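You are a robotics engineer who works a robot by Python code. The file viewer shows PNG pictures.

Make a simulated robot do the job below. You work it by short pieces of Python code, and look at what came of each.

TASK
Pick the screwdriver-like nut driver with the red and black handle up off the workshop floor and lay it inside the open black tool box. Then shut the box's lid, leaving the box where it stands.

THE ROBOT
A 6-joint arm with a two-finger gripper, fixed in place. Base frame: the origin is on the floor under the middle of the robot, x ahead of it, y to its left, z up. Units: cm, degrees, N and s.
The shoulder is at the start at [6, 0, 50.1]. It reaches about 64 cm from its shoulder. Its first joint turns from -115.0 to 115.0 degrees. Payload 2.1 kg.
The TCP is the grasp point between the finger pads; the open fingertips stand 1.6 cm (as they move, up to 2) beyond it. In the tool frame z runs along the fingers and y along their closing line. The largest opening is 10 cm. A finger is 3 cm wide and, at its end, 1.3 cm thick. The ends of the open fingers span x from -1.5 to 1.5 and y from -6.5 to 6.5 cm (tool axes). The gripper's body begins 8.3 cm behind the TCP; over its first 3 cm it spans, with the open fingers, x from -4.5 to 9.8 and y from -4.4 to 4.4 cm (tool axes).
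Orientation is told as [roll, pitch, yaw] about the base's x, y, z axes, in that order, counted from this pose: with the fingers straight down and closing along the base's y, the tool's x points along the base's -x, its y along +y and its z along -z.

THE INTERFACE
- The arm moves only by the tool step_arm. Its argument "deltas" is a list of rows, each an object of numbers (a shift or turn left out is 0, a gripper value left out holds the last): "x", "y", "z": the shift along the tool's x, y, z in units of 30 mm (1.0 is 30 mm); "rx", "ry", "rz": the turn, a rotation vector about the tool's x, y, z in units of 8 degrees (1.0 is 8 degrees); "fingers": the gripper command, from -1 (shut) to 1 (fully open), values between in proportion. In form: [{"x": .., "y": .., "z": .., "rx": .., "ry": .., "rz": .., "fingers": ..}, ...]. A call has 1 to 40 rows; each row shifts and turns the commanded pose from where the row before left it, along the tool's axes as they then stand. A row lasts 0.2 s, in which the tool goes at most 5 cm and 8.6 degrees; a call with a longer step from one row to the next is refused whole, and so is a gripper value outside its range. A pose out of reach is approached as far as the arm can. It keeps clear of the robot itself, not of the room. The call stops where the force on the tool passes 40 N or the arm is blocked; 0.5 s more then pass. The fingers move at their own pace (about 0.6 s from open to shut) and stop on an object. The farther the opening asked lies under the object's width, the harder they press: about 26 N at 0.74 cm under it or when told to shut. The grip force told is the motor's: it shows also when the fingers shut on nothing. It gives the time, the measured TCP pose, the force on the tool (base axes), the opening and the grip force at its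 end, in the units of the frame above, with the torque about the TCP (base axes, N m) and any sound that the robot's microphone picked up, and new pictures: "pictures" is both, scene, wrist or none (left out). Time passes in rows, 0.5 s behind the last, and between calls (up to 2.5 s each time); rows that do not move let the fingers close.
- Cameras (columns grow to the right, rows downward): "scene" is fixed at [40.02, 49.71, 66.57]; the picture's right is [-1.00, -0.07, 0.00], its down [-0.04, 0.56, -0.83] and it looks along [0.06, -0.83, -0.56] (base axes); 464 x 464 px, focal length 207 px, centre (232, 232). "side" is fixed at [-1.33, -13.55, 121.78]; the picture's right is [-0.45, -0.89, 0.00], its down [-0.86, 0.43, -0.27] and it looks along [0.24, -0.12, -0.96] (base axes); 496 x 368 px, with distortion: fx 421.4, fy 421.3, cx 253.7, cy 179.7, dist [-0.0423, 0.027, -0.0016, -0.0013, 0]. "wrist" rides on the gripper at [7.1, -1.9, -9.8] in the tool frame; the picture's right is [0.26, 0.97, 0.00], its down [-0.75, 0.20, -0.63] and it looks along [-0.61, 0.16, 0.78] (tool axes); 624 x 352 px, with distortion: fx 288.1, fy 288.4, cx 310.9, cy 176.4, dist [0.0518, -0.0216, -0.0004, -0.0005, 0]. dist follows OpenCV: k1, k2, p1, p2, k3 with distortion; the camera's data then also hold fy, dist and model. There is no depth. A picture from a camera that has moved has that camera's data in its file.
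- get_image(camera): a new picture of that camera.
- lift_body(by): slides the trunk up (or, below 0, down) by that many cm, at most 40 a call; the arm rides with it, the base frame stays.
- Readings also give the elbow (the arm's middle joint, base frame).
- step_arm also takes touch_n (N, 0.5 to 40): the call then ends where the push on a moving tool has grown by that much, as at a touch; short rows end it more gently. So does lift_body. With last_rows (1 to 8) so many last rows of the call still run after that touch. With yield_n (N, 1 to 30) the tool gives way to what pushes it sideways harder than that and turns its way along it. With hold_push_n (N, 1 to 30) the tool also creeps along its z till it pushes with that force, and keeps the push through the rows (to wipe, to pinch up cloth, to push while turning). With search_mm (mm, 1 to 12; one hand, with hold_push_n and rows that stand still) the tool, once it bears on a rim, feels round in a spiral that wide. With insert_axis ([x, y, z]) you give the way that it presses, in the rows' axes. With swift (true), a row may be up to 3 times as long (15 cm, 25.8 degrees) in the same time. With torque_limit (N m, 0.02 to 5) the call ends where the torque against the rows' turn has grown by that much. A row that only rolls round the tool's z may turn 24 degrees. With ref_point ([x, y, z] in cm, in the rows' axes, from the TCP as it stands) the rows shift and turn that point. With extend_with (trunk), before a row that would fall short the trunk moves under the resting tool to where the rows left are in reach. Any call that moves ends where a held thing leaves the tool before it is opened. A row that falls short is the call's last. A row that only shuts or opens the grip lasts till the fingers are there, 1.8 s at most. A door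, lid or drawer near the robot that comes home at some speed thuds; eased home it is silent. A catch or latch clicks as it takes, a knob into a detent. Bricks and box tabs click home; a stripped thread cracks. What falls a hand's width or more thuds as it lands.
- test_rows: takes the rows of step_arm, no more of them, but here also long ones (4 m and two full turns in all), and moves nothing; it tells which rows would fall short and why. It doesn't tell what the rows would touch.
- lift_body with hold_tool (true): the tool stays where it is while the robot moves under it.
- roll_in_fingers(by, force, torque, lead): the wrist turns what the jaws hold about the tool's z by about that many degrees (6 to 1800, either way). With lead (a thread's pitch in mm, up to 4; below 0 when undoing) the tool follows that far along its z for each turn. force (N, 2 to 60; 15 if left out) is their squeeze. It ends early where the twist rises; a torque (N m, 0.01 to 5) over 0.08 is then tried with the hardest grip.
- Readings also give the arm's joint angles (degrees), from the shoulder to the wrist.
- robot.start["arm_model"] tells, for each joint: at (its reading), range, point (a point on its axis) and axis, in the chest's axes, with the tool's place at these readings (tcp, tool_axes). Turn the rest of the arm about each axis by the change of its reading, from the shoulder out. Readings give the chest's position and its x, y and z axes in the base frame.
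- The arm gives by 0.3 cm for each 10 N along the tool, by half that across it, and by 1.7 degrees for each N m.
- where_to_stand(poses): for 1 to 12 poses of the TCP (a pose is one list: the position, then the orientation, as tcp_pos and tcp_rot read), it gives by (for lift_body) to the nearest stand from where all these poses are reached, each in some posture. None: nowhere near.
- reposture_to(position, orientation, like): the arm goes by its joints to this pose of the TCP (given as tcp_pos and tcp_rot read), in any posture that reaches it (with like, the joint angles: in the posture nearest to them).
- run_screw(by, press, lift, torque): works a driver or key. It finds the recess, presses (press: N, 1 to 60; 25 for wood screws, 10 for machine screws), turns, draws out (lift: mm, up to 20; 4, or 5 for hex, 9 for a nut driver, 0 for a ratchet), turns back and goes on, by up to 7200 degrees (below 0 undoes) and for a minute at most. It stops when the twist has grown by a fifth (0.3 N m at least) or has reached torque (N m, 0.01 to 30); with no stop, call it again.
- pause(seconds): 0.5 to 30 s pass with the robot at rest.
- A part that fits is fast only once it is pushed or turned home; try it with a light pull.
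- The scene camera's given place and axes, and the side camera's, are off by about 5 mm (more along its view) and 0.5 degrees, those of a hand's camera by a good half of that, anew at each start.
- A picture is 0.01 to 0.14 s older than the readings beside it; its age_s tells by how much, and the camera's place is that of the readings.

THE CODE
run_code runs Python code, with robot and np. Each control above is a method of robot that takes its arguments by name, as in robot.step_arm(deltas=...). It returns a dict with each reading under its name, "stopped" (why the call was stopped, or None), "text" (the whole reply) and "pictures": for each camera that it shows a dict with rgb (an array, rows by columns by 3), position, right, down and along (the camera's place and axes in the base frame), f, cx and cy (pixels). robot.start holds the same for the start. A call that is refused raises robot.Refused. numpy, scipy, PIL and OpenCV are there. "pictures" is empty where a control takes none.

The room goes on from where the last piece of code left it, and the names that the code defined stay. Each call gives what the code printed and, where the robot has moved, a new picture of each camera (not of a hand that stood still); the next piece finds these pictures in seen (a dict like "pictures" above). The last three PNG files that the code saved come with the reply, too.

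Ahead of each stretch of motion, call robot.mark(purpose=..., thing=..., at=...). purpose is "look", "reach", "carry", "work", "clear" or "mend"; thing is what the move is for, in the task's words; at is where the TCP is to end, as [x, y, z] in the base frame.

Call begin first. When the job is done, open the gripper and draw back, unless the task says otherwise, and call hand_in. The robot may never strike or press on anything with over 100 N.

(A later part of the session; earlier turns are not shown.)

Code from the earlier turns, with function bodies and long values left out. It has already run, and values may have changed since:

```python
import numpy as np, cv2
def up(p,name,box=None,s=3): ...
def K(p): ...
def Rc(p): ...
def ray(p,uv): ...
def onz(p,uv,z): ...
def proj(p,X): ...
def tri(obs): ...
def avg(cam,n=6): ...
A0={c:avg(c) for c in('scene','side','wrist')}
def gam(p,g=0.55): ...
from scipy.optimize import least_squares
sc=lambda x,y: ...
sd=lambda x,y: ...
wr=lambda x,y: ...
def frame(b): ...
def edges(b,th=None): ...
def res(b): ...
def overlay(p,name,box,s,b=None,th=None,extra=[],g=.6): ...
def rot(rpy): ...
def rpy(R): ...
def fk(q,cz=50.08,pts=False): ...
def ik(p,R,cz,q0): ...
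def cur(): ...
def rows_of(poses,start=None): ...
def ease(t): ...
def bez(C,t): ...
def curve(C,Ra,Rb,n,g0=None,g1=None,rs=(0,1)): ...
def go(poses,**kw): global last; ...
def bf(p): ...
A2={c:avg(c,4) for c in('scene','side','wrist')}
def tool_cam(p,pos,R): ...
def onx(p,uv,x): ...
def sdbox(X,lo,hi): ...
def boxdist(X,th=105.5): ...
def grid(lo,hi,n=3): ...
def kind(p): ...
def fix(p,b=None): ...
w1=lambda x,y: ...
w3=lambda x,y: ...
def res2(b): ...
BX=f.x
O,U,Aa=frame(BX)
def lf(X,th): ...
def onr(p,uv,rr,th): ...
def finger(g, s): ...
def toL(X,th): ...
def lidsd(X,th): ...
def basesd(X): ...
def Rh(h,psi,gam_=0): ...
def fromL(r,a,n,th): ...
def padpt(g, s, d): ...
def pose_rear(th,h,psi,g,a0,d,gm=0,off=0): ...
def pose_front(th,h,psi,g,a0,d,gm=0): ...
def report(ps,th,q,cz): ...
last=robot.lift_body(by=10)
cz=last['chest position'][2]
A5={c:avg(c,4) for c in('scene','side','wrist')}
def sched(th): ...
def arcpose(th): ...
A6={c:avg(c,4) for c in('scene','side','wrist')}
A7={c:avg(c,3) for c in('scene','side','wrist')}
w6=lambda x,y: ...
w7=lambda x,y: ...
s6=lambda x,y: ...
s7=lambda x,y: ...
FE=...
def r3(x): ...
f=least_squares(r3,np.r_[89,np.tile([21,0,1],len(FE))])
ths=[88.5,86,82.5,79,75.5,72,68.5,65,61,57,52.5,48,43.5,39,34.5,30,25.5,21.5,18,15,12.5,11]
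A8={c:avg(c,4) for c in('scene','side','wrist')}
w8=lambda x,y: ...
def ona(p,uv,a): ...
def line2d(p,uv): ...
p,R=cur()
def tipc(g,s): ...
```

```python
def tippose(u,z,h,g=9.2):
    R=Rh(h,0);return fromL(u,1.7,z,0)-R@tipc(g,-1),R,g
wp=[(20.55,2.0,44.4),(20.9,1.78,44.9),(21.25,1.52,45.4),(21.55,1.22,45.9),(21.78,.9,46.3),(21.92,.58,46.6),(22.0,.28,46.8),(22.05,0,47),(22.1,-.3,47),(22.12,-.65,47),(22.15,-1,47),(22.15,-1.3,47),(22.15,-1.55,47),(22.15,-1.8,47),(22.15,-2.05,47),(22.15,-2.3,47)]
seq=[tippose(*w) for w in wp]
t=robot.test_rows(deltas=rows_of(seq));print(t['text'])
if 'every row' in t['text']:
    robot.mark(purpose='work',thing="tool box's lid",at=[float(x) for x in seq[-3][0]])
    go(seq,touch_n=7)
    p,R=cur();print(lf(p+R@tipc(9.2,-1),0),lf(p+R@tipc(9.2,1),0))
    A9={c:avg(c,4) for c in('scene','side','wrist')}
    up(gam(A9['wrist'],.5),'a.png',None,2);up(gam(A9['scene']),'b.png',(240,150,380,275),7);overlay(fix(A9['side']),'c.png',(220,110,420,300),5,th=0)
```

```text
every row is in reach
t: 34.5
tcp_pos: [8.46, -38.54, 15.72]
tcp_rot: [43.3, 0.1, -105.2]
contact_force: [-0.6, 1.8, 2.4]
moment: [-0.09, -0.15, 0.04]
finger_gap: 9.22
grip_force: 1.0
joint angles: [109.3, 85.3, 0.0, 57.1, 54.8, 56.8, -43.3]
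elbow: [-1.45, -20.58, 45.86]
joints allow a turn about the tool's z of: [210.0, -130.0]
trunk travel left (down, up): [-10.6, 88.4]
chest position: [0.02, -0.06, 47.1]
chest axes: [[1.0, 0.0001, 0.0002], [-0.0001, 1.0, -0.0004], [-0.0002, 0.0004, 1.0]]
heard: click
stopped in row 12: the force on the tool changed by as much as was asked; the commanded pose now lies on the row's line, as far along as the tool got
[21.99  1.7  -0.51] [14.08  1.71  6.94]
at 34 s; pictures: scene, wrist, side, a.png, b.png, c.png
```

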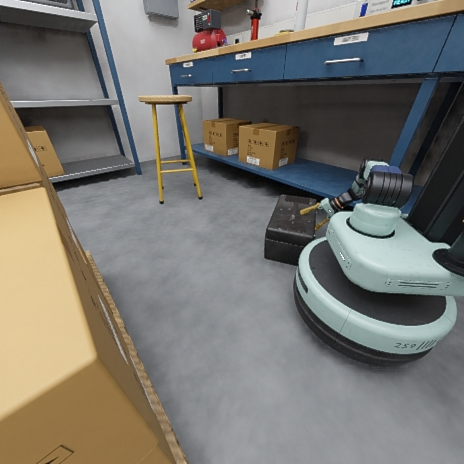

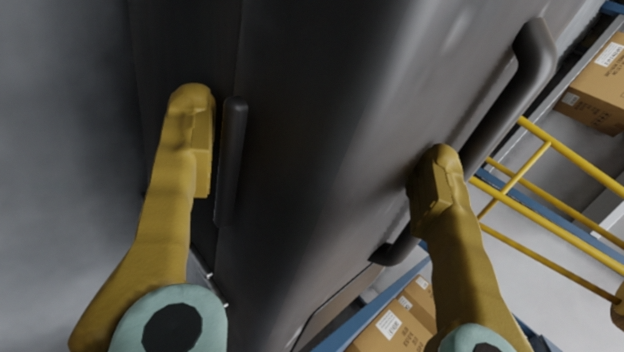

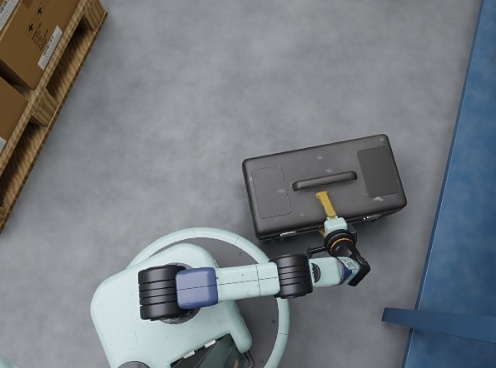

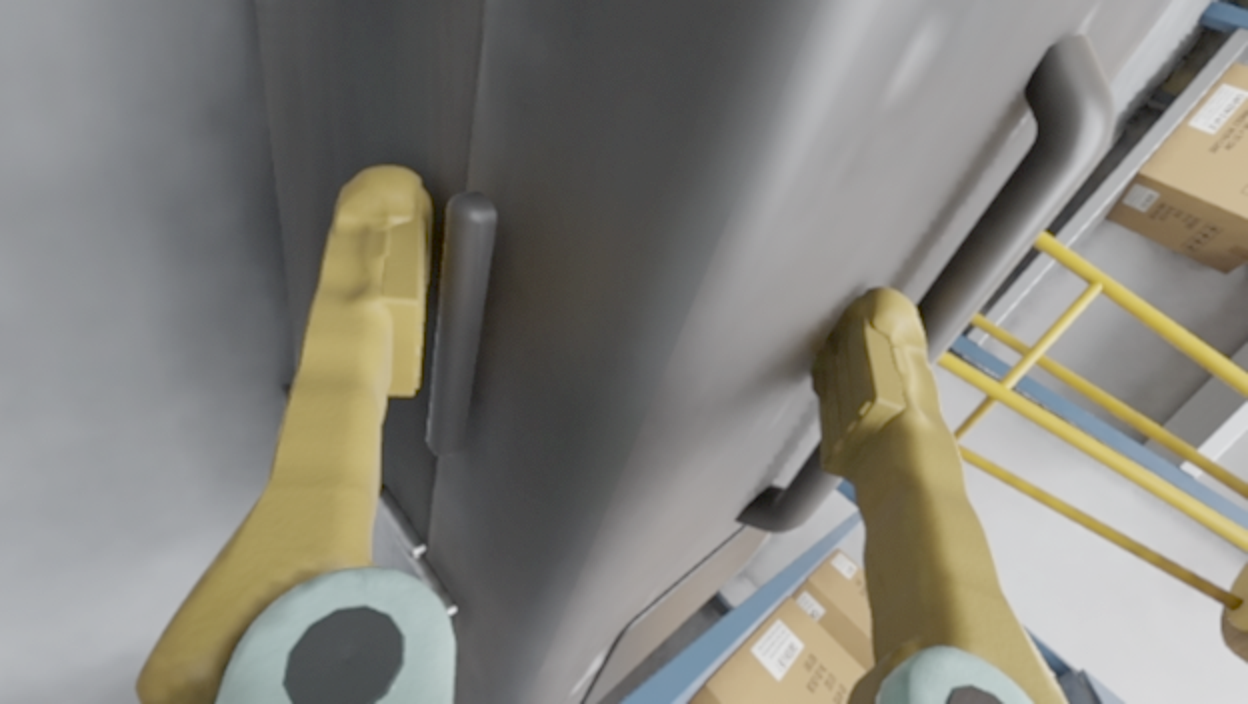

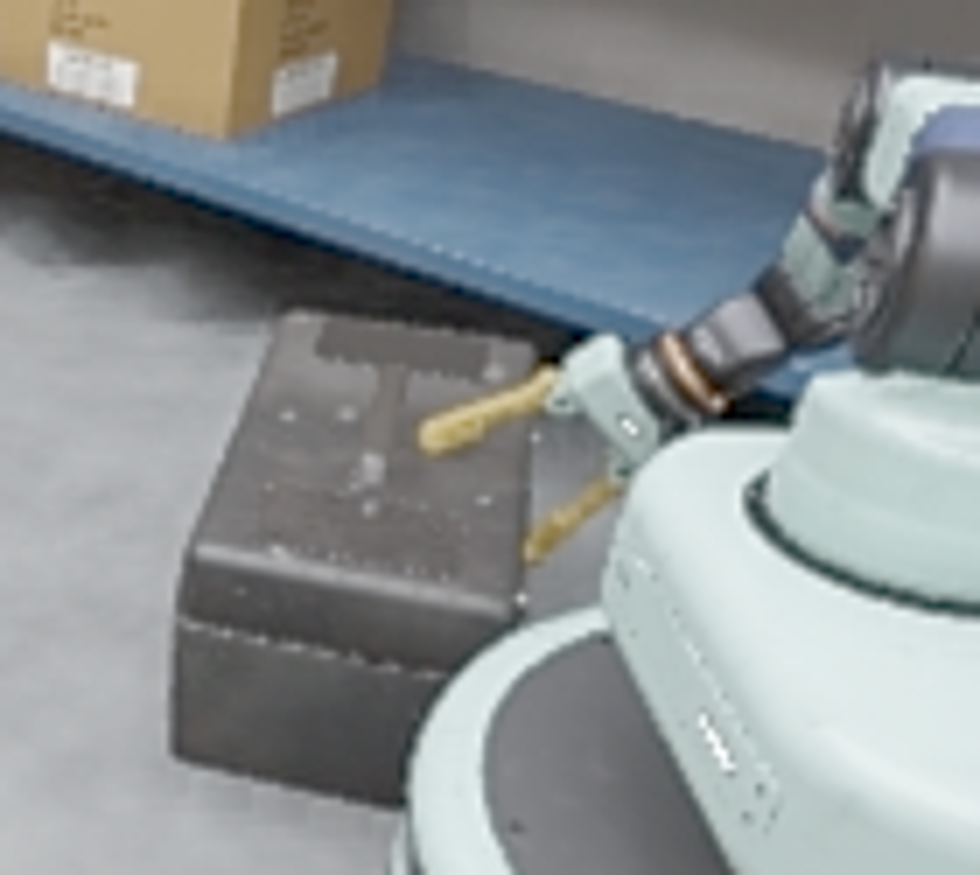

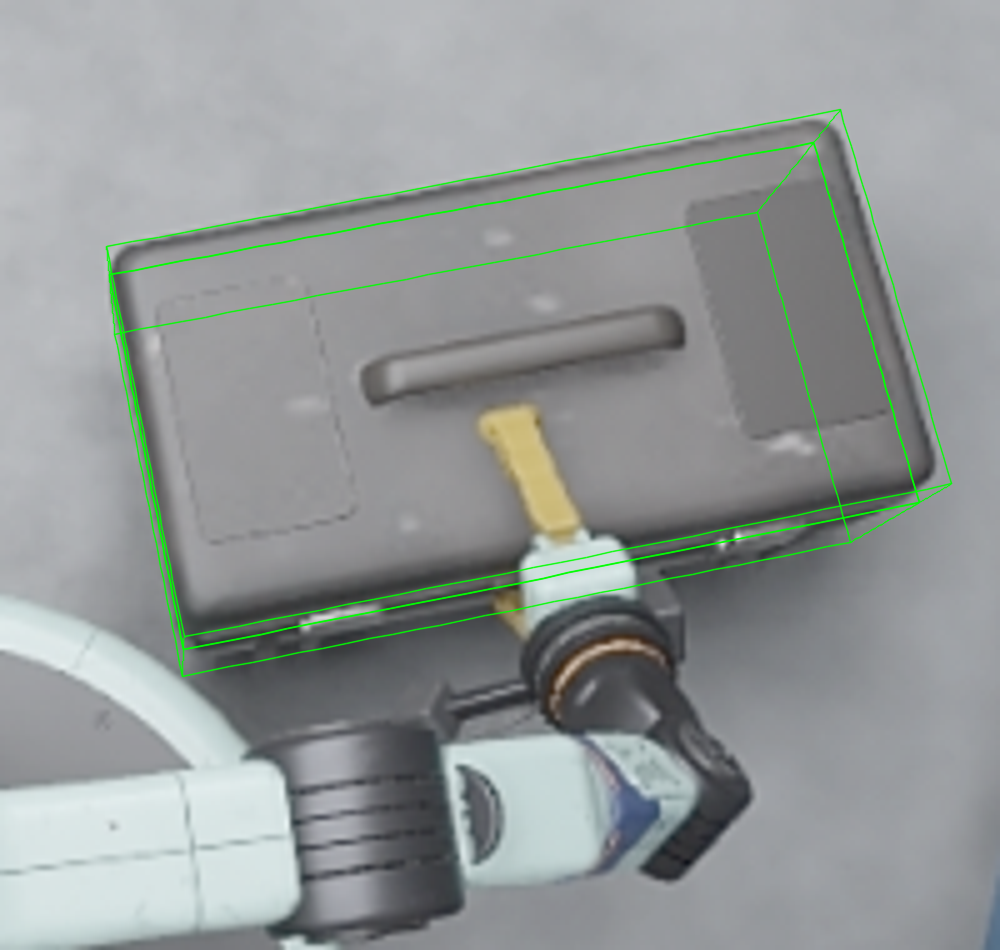

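```python
p,R=cur()
seq=[(p,R,10)]+[tippose(u,z,h,10) for u,z,h in[(22.8,-.4,47.2),(23.3,.2,48.3),(23.8,1.4,50.5),(24.1,3.4,53.5),(24.1,6.2,57),(23.9,9.4,61),(23.6,12.6,65),(23.3,15.2,68),(23.1,17,70),(23,17.8,71)]]
q=last['joint angles']
for ps in seq:q=report(ps,1,q,cz)
t=robot.test_rows(deltas=rows_of(seq));print(t['text'])
if 'every row' in t['text']:
    robot.mark(purpose='clear',thing="tool box's lid",at=[float(x) for x in seq[-1][0]])
    rows=rows_of(seq);rows[0]={'fingers':1.0}
    last=robot.step_arm(deltas=rows);print(last['text'])
    A10={c:avg(c,4) for c in('scene','side','wrist')}
    up(gam(A10['wrist'],.5),'a.png',None,2)
    up(np.hstack([gam(A0['scene'])[160:275,230:330],gam(A10['scene'])[160:275,230:330]]),'b.png',None,7)
    up(np.hstack([gam(A2['side'])[60:260,220:420],gam(A10['side'])[60:260,220:420]]),'c.png',None,4)
```

```text
th   1.0 tcp[18.7  1.7 15.7] g10.0 rear 1.32 front 0.85 rr 15.0 rf 21.7 cam  5.7 body  3.0 box 0.73 [109.  85.  57.  55.  57. -43.] 0.0
th   1.0 tcp[19.1  1.7 16. ] g10.0 rear 1.54 front 1.10 rr 15.5 rf 22.2 cam  6.1 body  3.4 box 1.15 [110.  84.  59.  54.  56. -44.] 0.0
th   1.0 tcp[19.5  1.7 16.5] g10.0 rear 1.96 front 1.30 rr 16.0 rf 22.7 cam  6.8 body  4.1 box 1.66 [110.  82.  61.  53.  56. -43.] 0.0
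th   1.0 tcp[19.8  1.7 17.6] g10.0 rear 2.82 front 1.68 rr 16.6 rf 23.2 cam  7.8 body  5.2 box 2.48 [109.  78.  65.  52.  54. -42.] 0.0
th   1.0 tcp[19.9  1.7 19.3] g10.0 rear 4.34 front 2.51 rr 17.3 rf 23.7 cam  9.4 body  6.7 box 3.96 [108.  72.  70.  49.  52. -38.] 0.0
th   1.0 tcp[19.7  1.7 21.9] g10.0 rear 6.56 front 2.63 rr 18.4 rf 24.2 cam 11.5 body  8.8 box 6.28 [106.  65.  74.  45.  51. -33.] 0.0
th   1.0 tcp[19.2  1.7 24.8] g10.0 rear 9.07 front 4.29 rr 19.7 rf 25.0 cam 14.0 body 11.4 box 9.19 [103.  58.  77.  39.  51. -24.] 0.0
th   1.0 tcp[18.7  1.7 27.6] g10.0 rear11.56 front 6.98 rr 21.2 rf 26.1 cam 16.9 body 14.2 box12.22 [100.  53.  77.  32.  53. -15.] 0.0
th   1.0 tcp[18.2  1.7 30. ] g10.0 rear13.61 front 9.38 rr 22.6 rf 27.2 cam 19.3 body 16.6 box14.73 [98. 49. 75. 27. 56. -8.] 0.0
th   1.0 tcp[17.9  1.7 31.6] g10.0 rear15.03 front11.09 rr 23.6 rf 28.0 cam 21.0 body 18.3 box16.48 [96. 47. 73. 23. 59. -3.] 0.0
th   1.0 tcp[17.8  1.7 32.3] g10.0 rear15.64 front11.86 rr 24.0 rf 28.4 cam 21.8 body 19.1 box17.27 [95. 46. 72. 22. 60. -1.] 0.0
every row is in reach
t: 37.6
tcp_pos: [9.44, -38.8, 32.42]
tcp_rot: [18.4, -0.1, -105.9]
contact_force: [-0.4, 0.7, -0.8]
moment: [-0.02, 0.02, 0.0]
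finger_gap: 9.94
grip_force: 0.0
joint angles: [95.0, 46.1, 0.0, 72.0, 20.8, 59.9, 0.7]
elbow: [4.64, -17.65, 59.89]
joints allow a turn about the tool's z of: [170.0, -170.0]
trunk travel left (down, up): [-10.6, 88.4]
chest position: [0.03, -0.08, 47.11]
chest axes: [[1.0, 0.0, 0.0], [0.0, 1.0, 0.0001], [0.0, -0.0001, 1.0]]
at 38 s; pictures: scene, wrist, side, a.png, b.png, c.png
```

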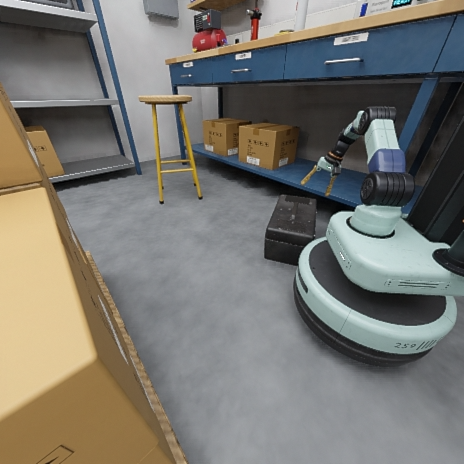

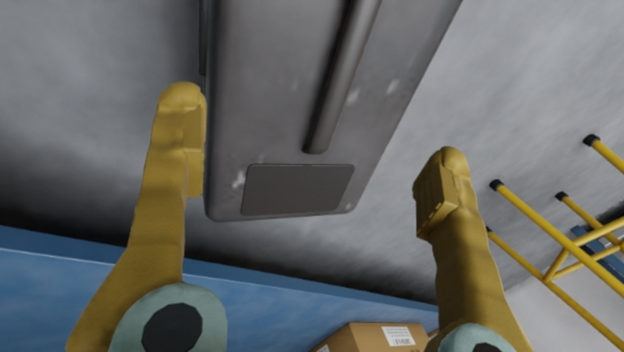

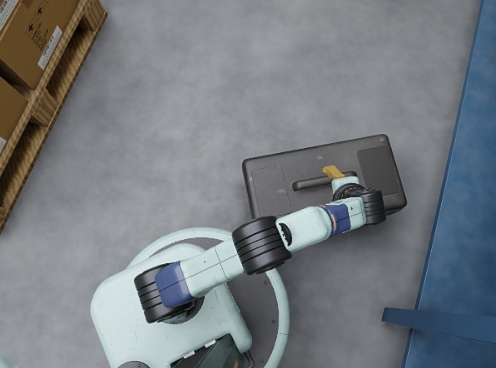

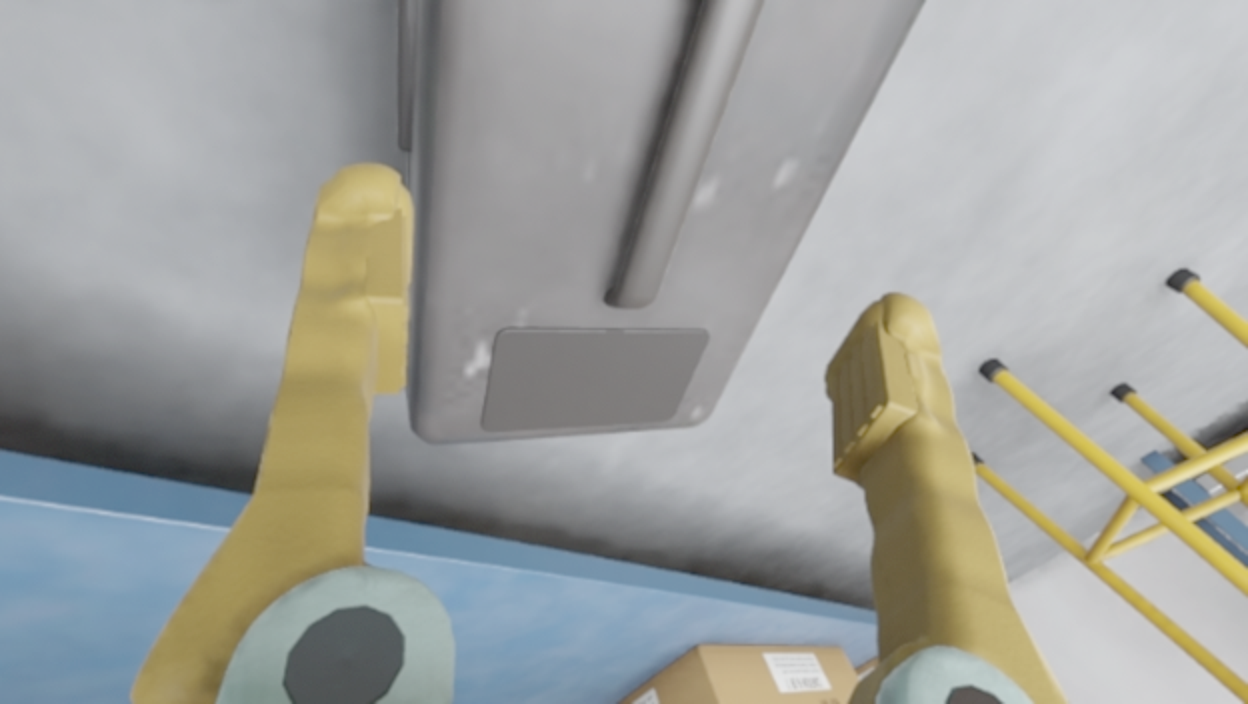

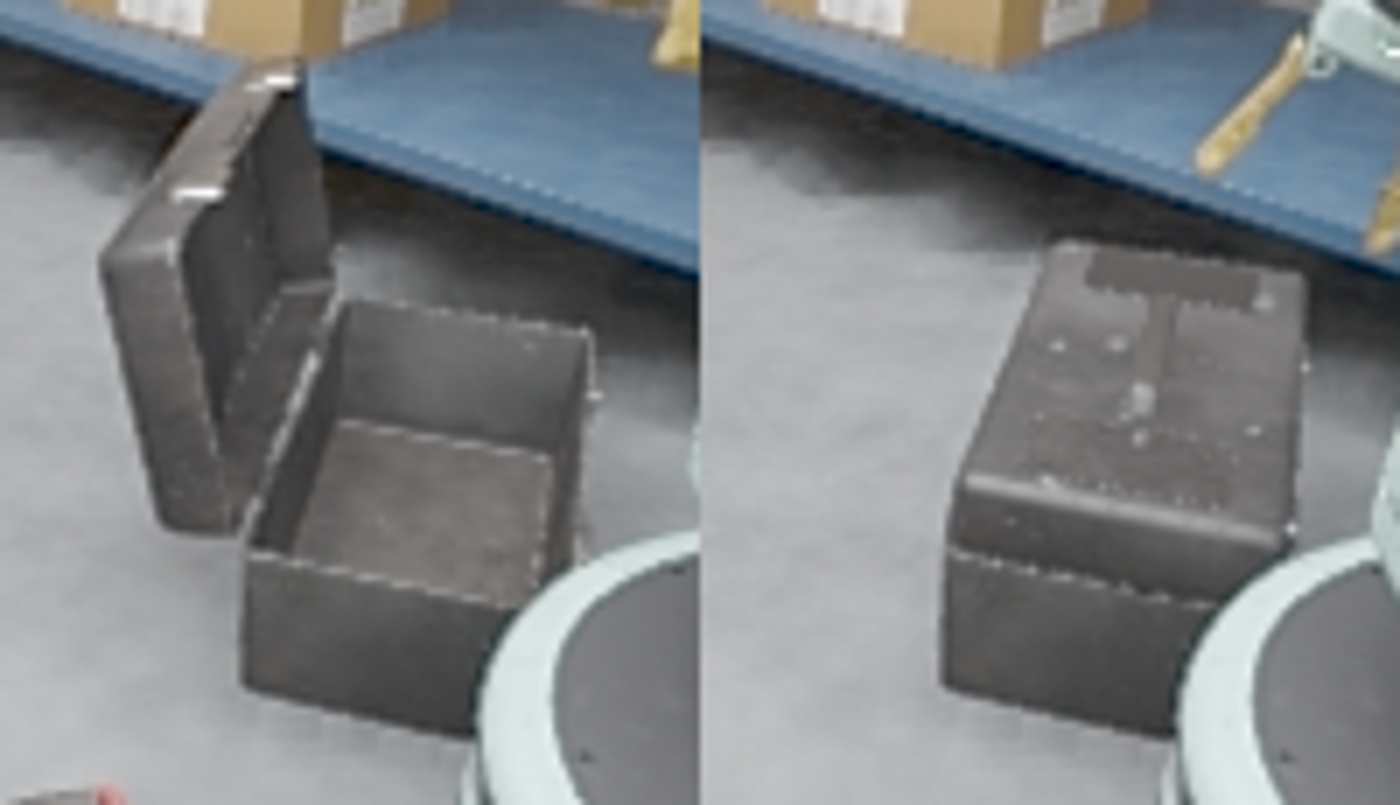

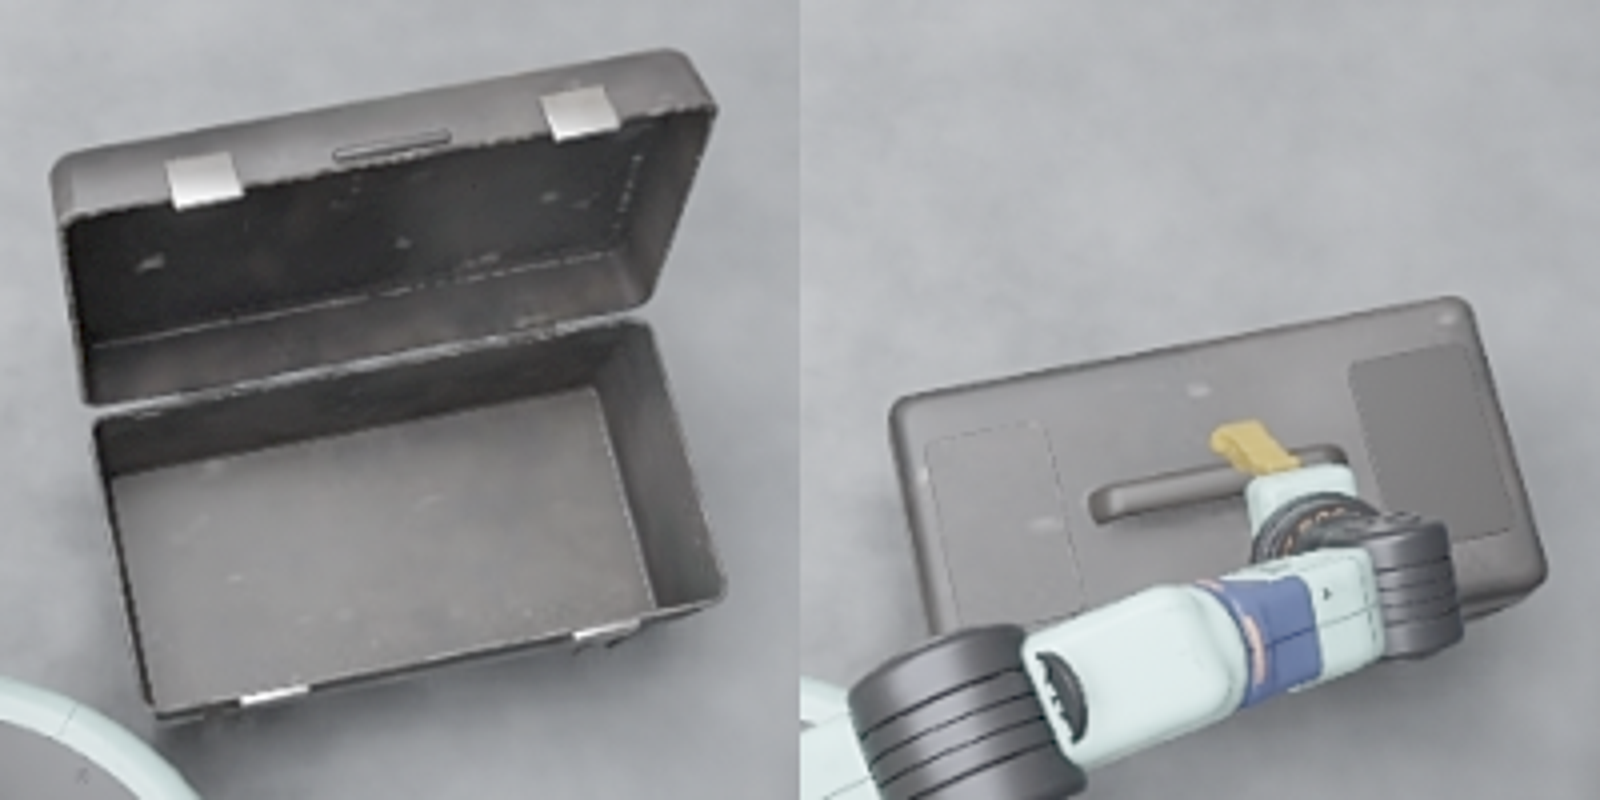

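Request:
hand_in()

```text
Handed in.
```

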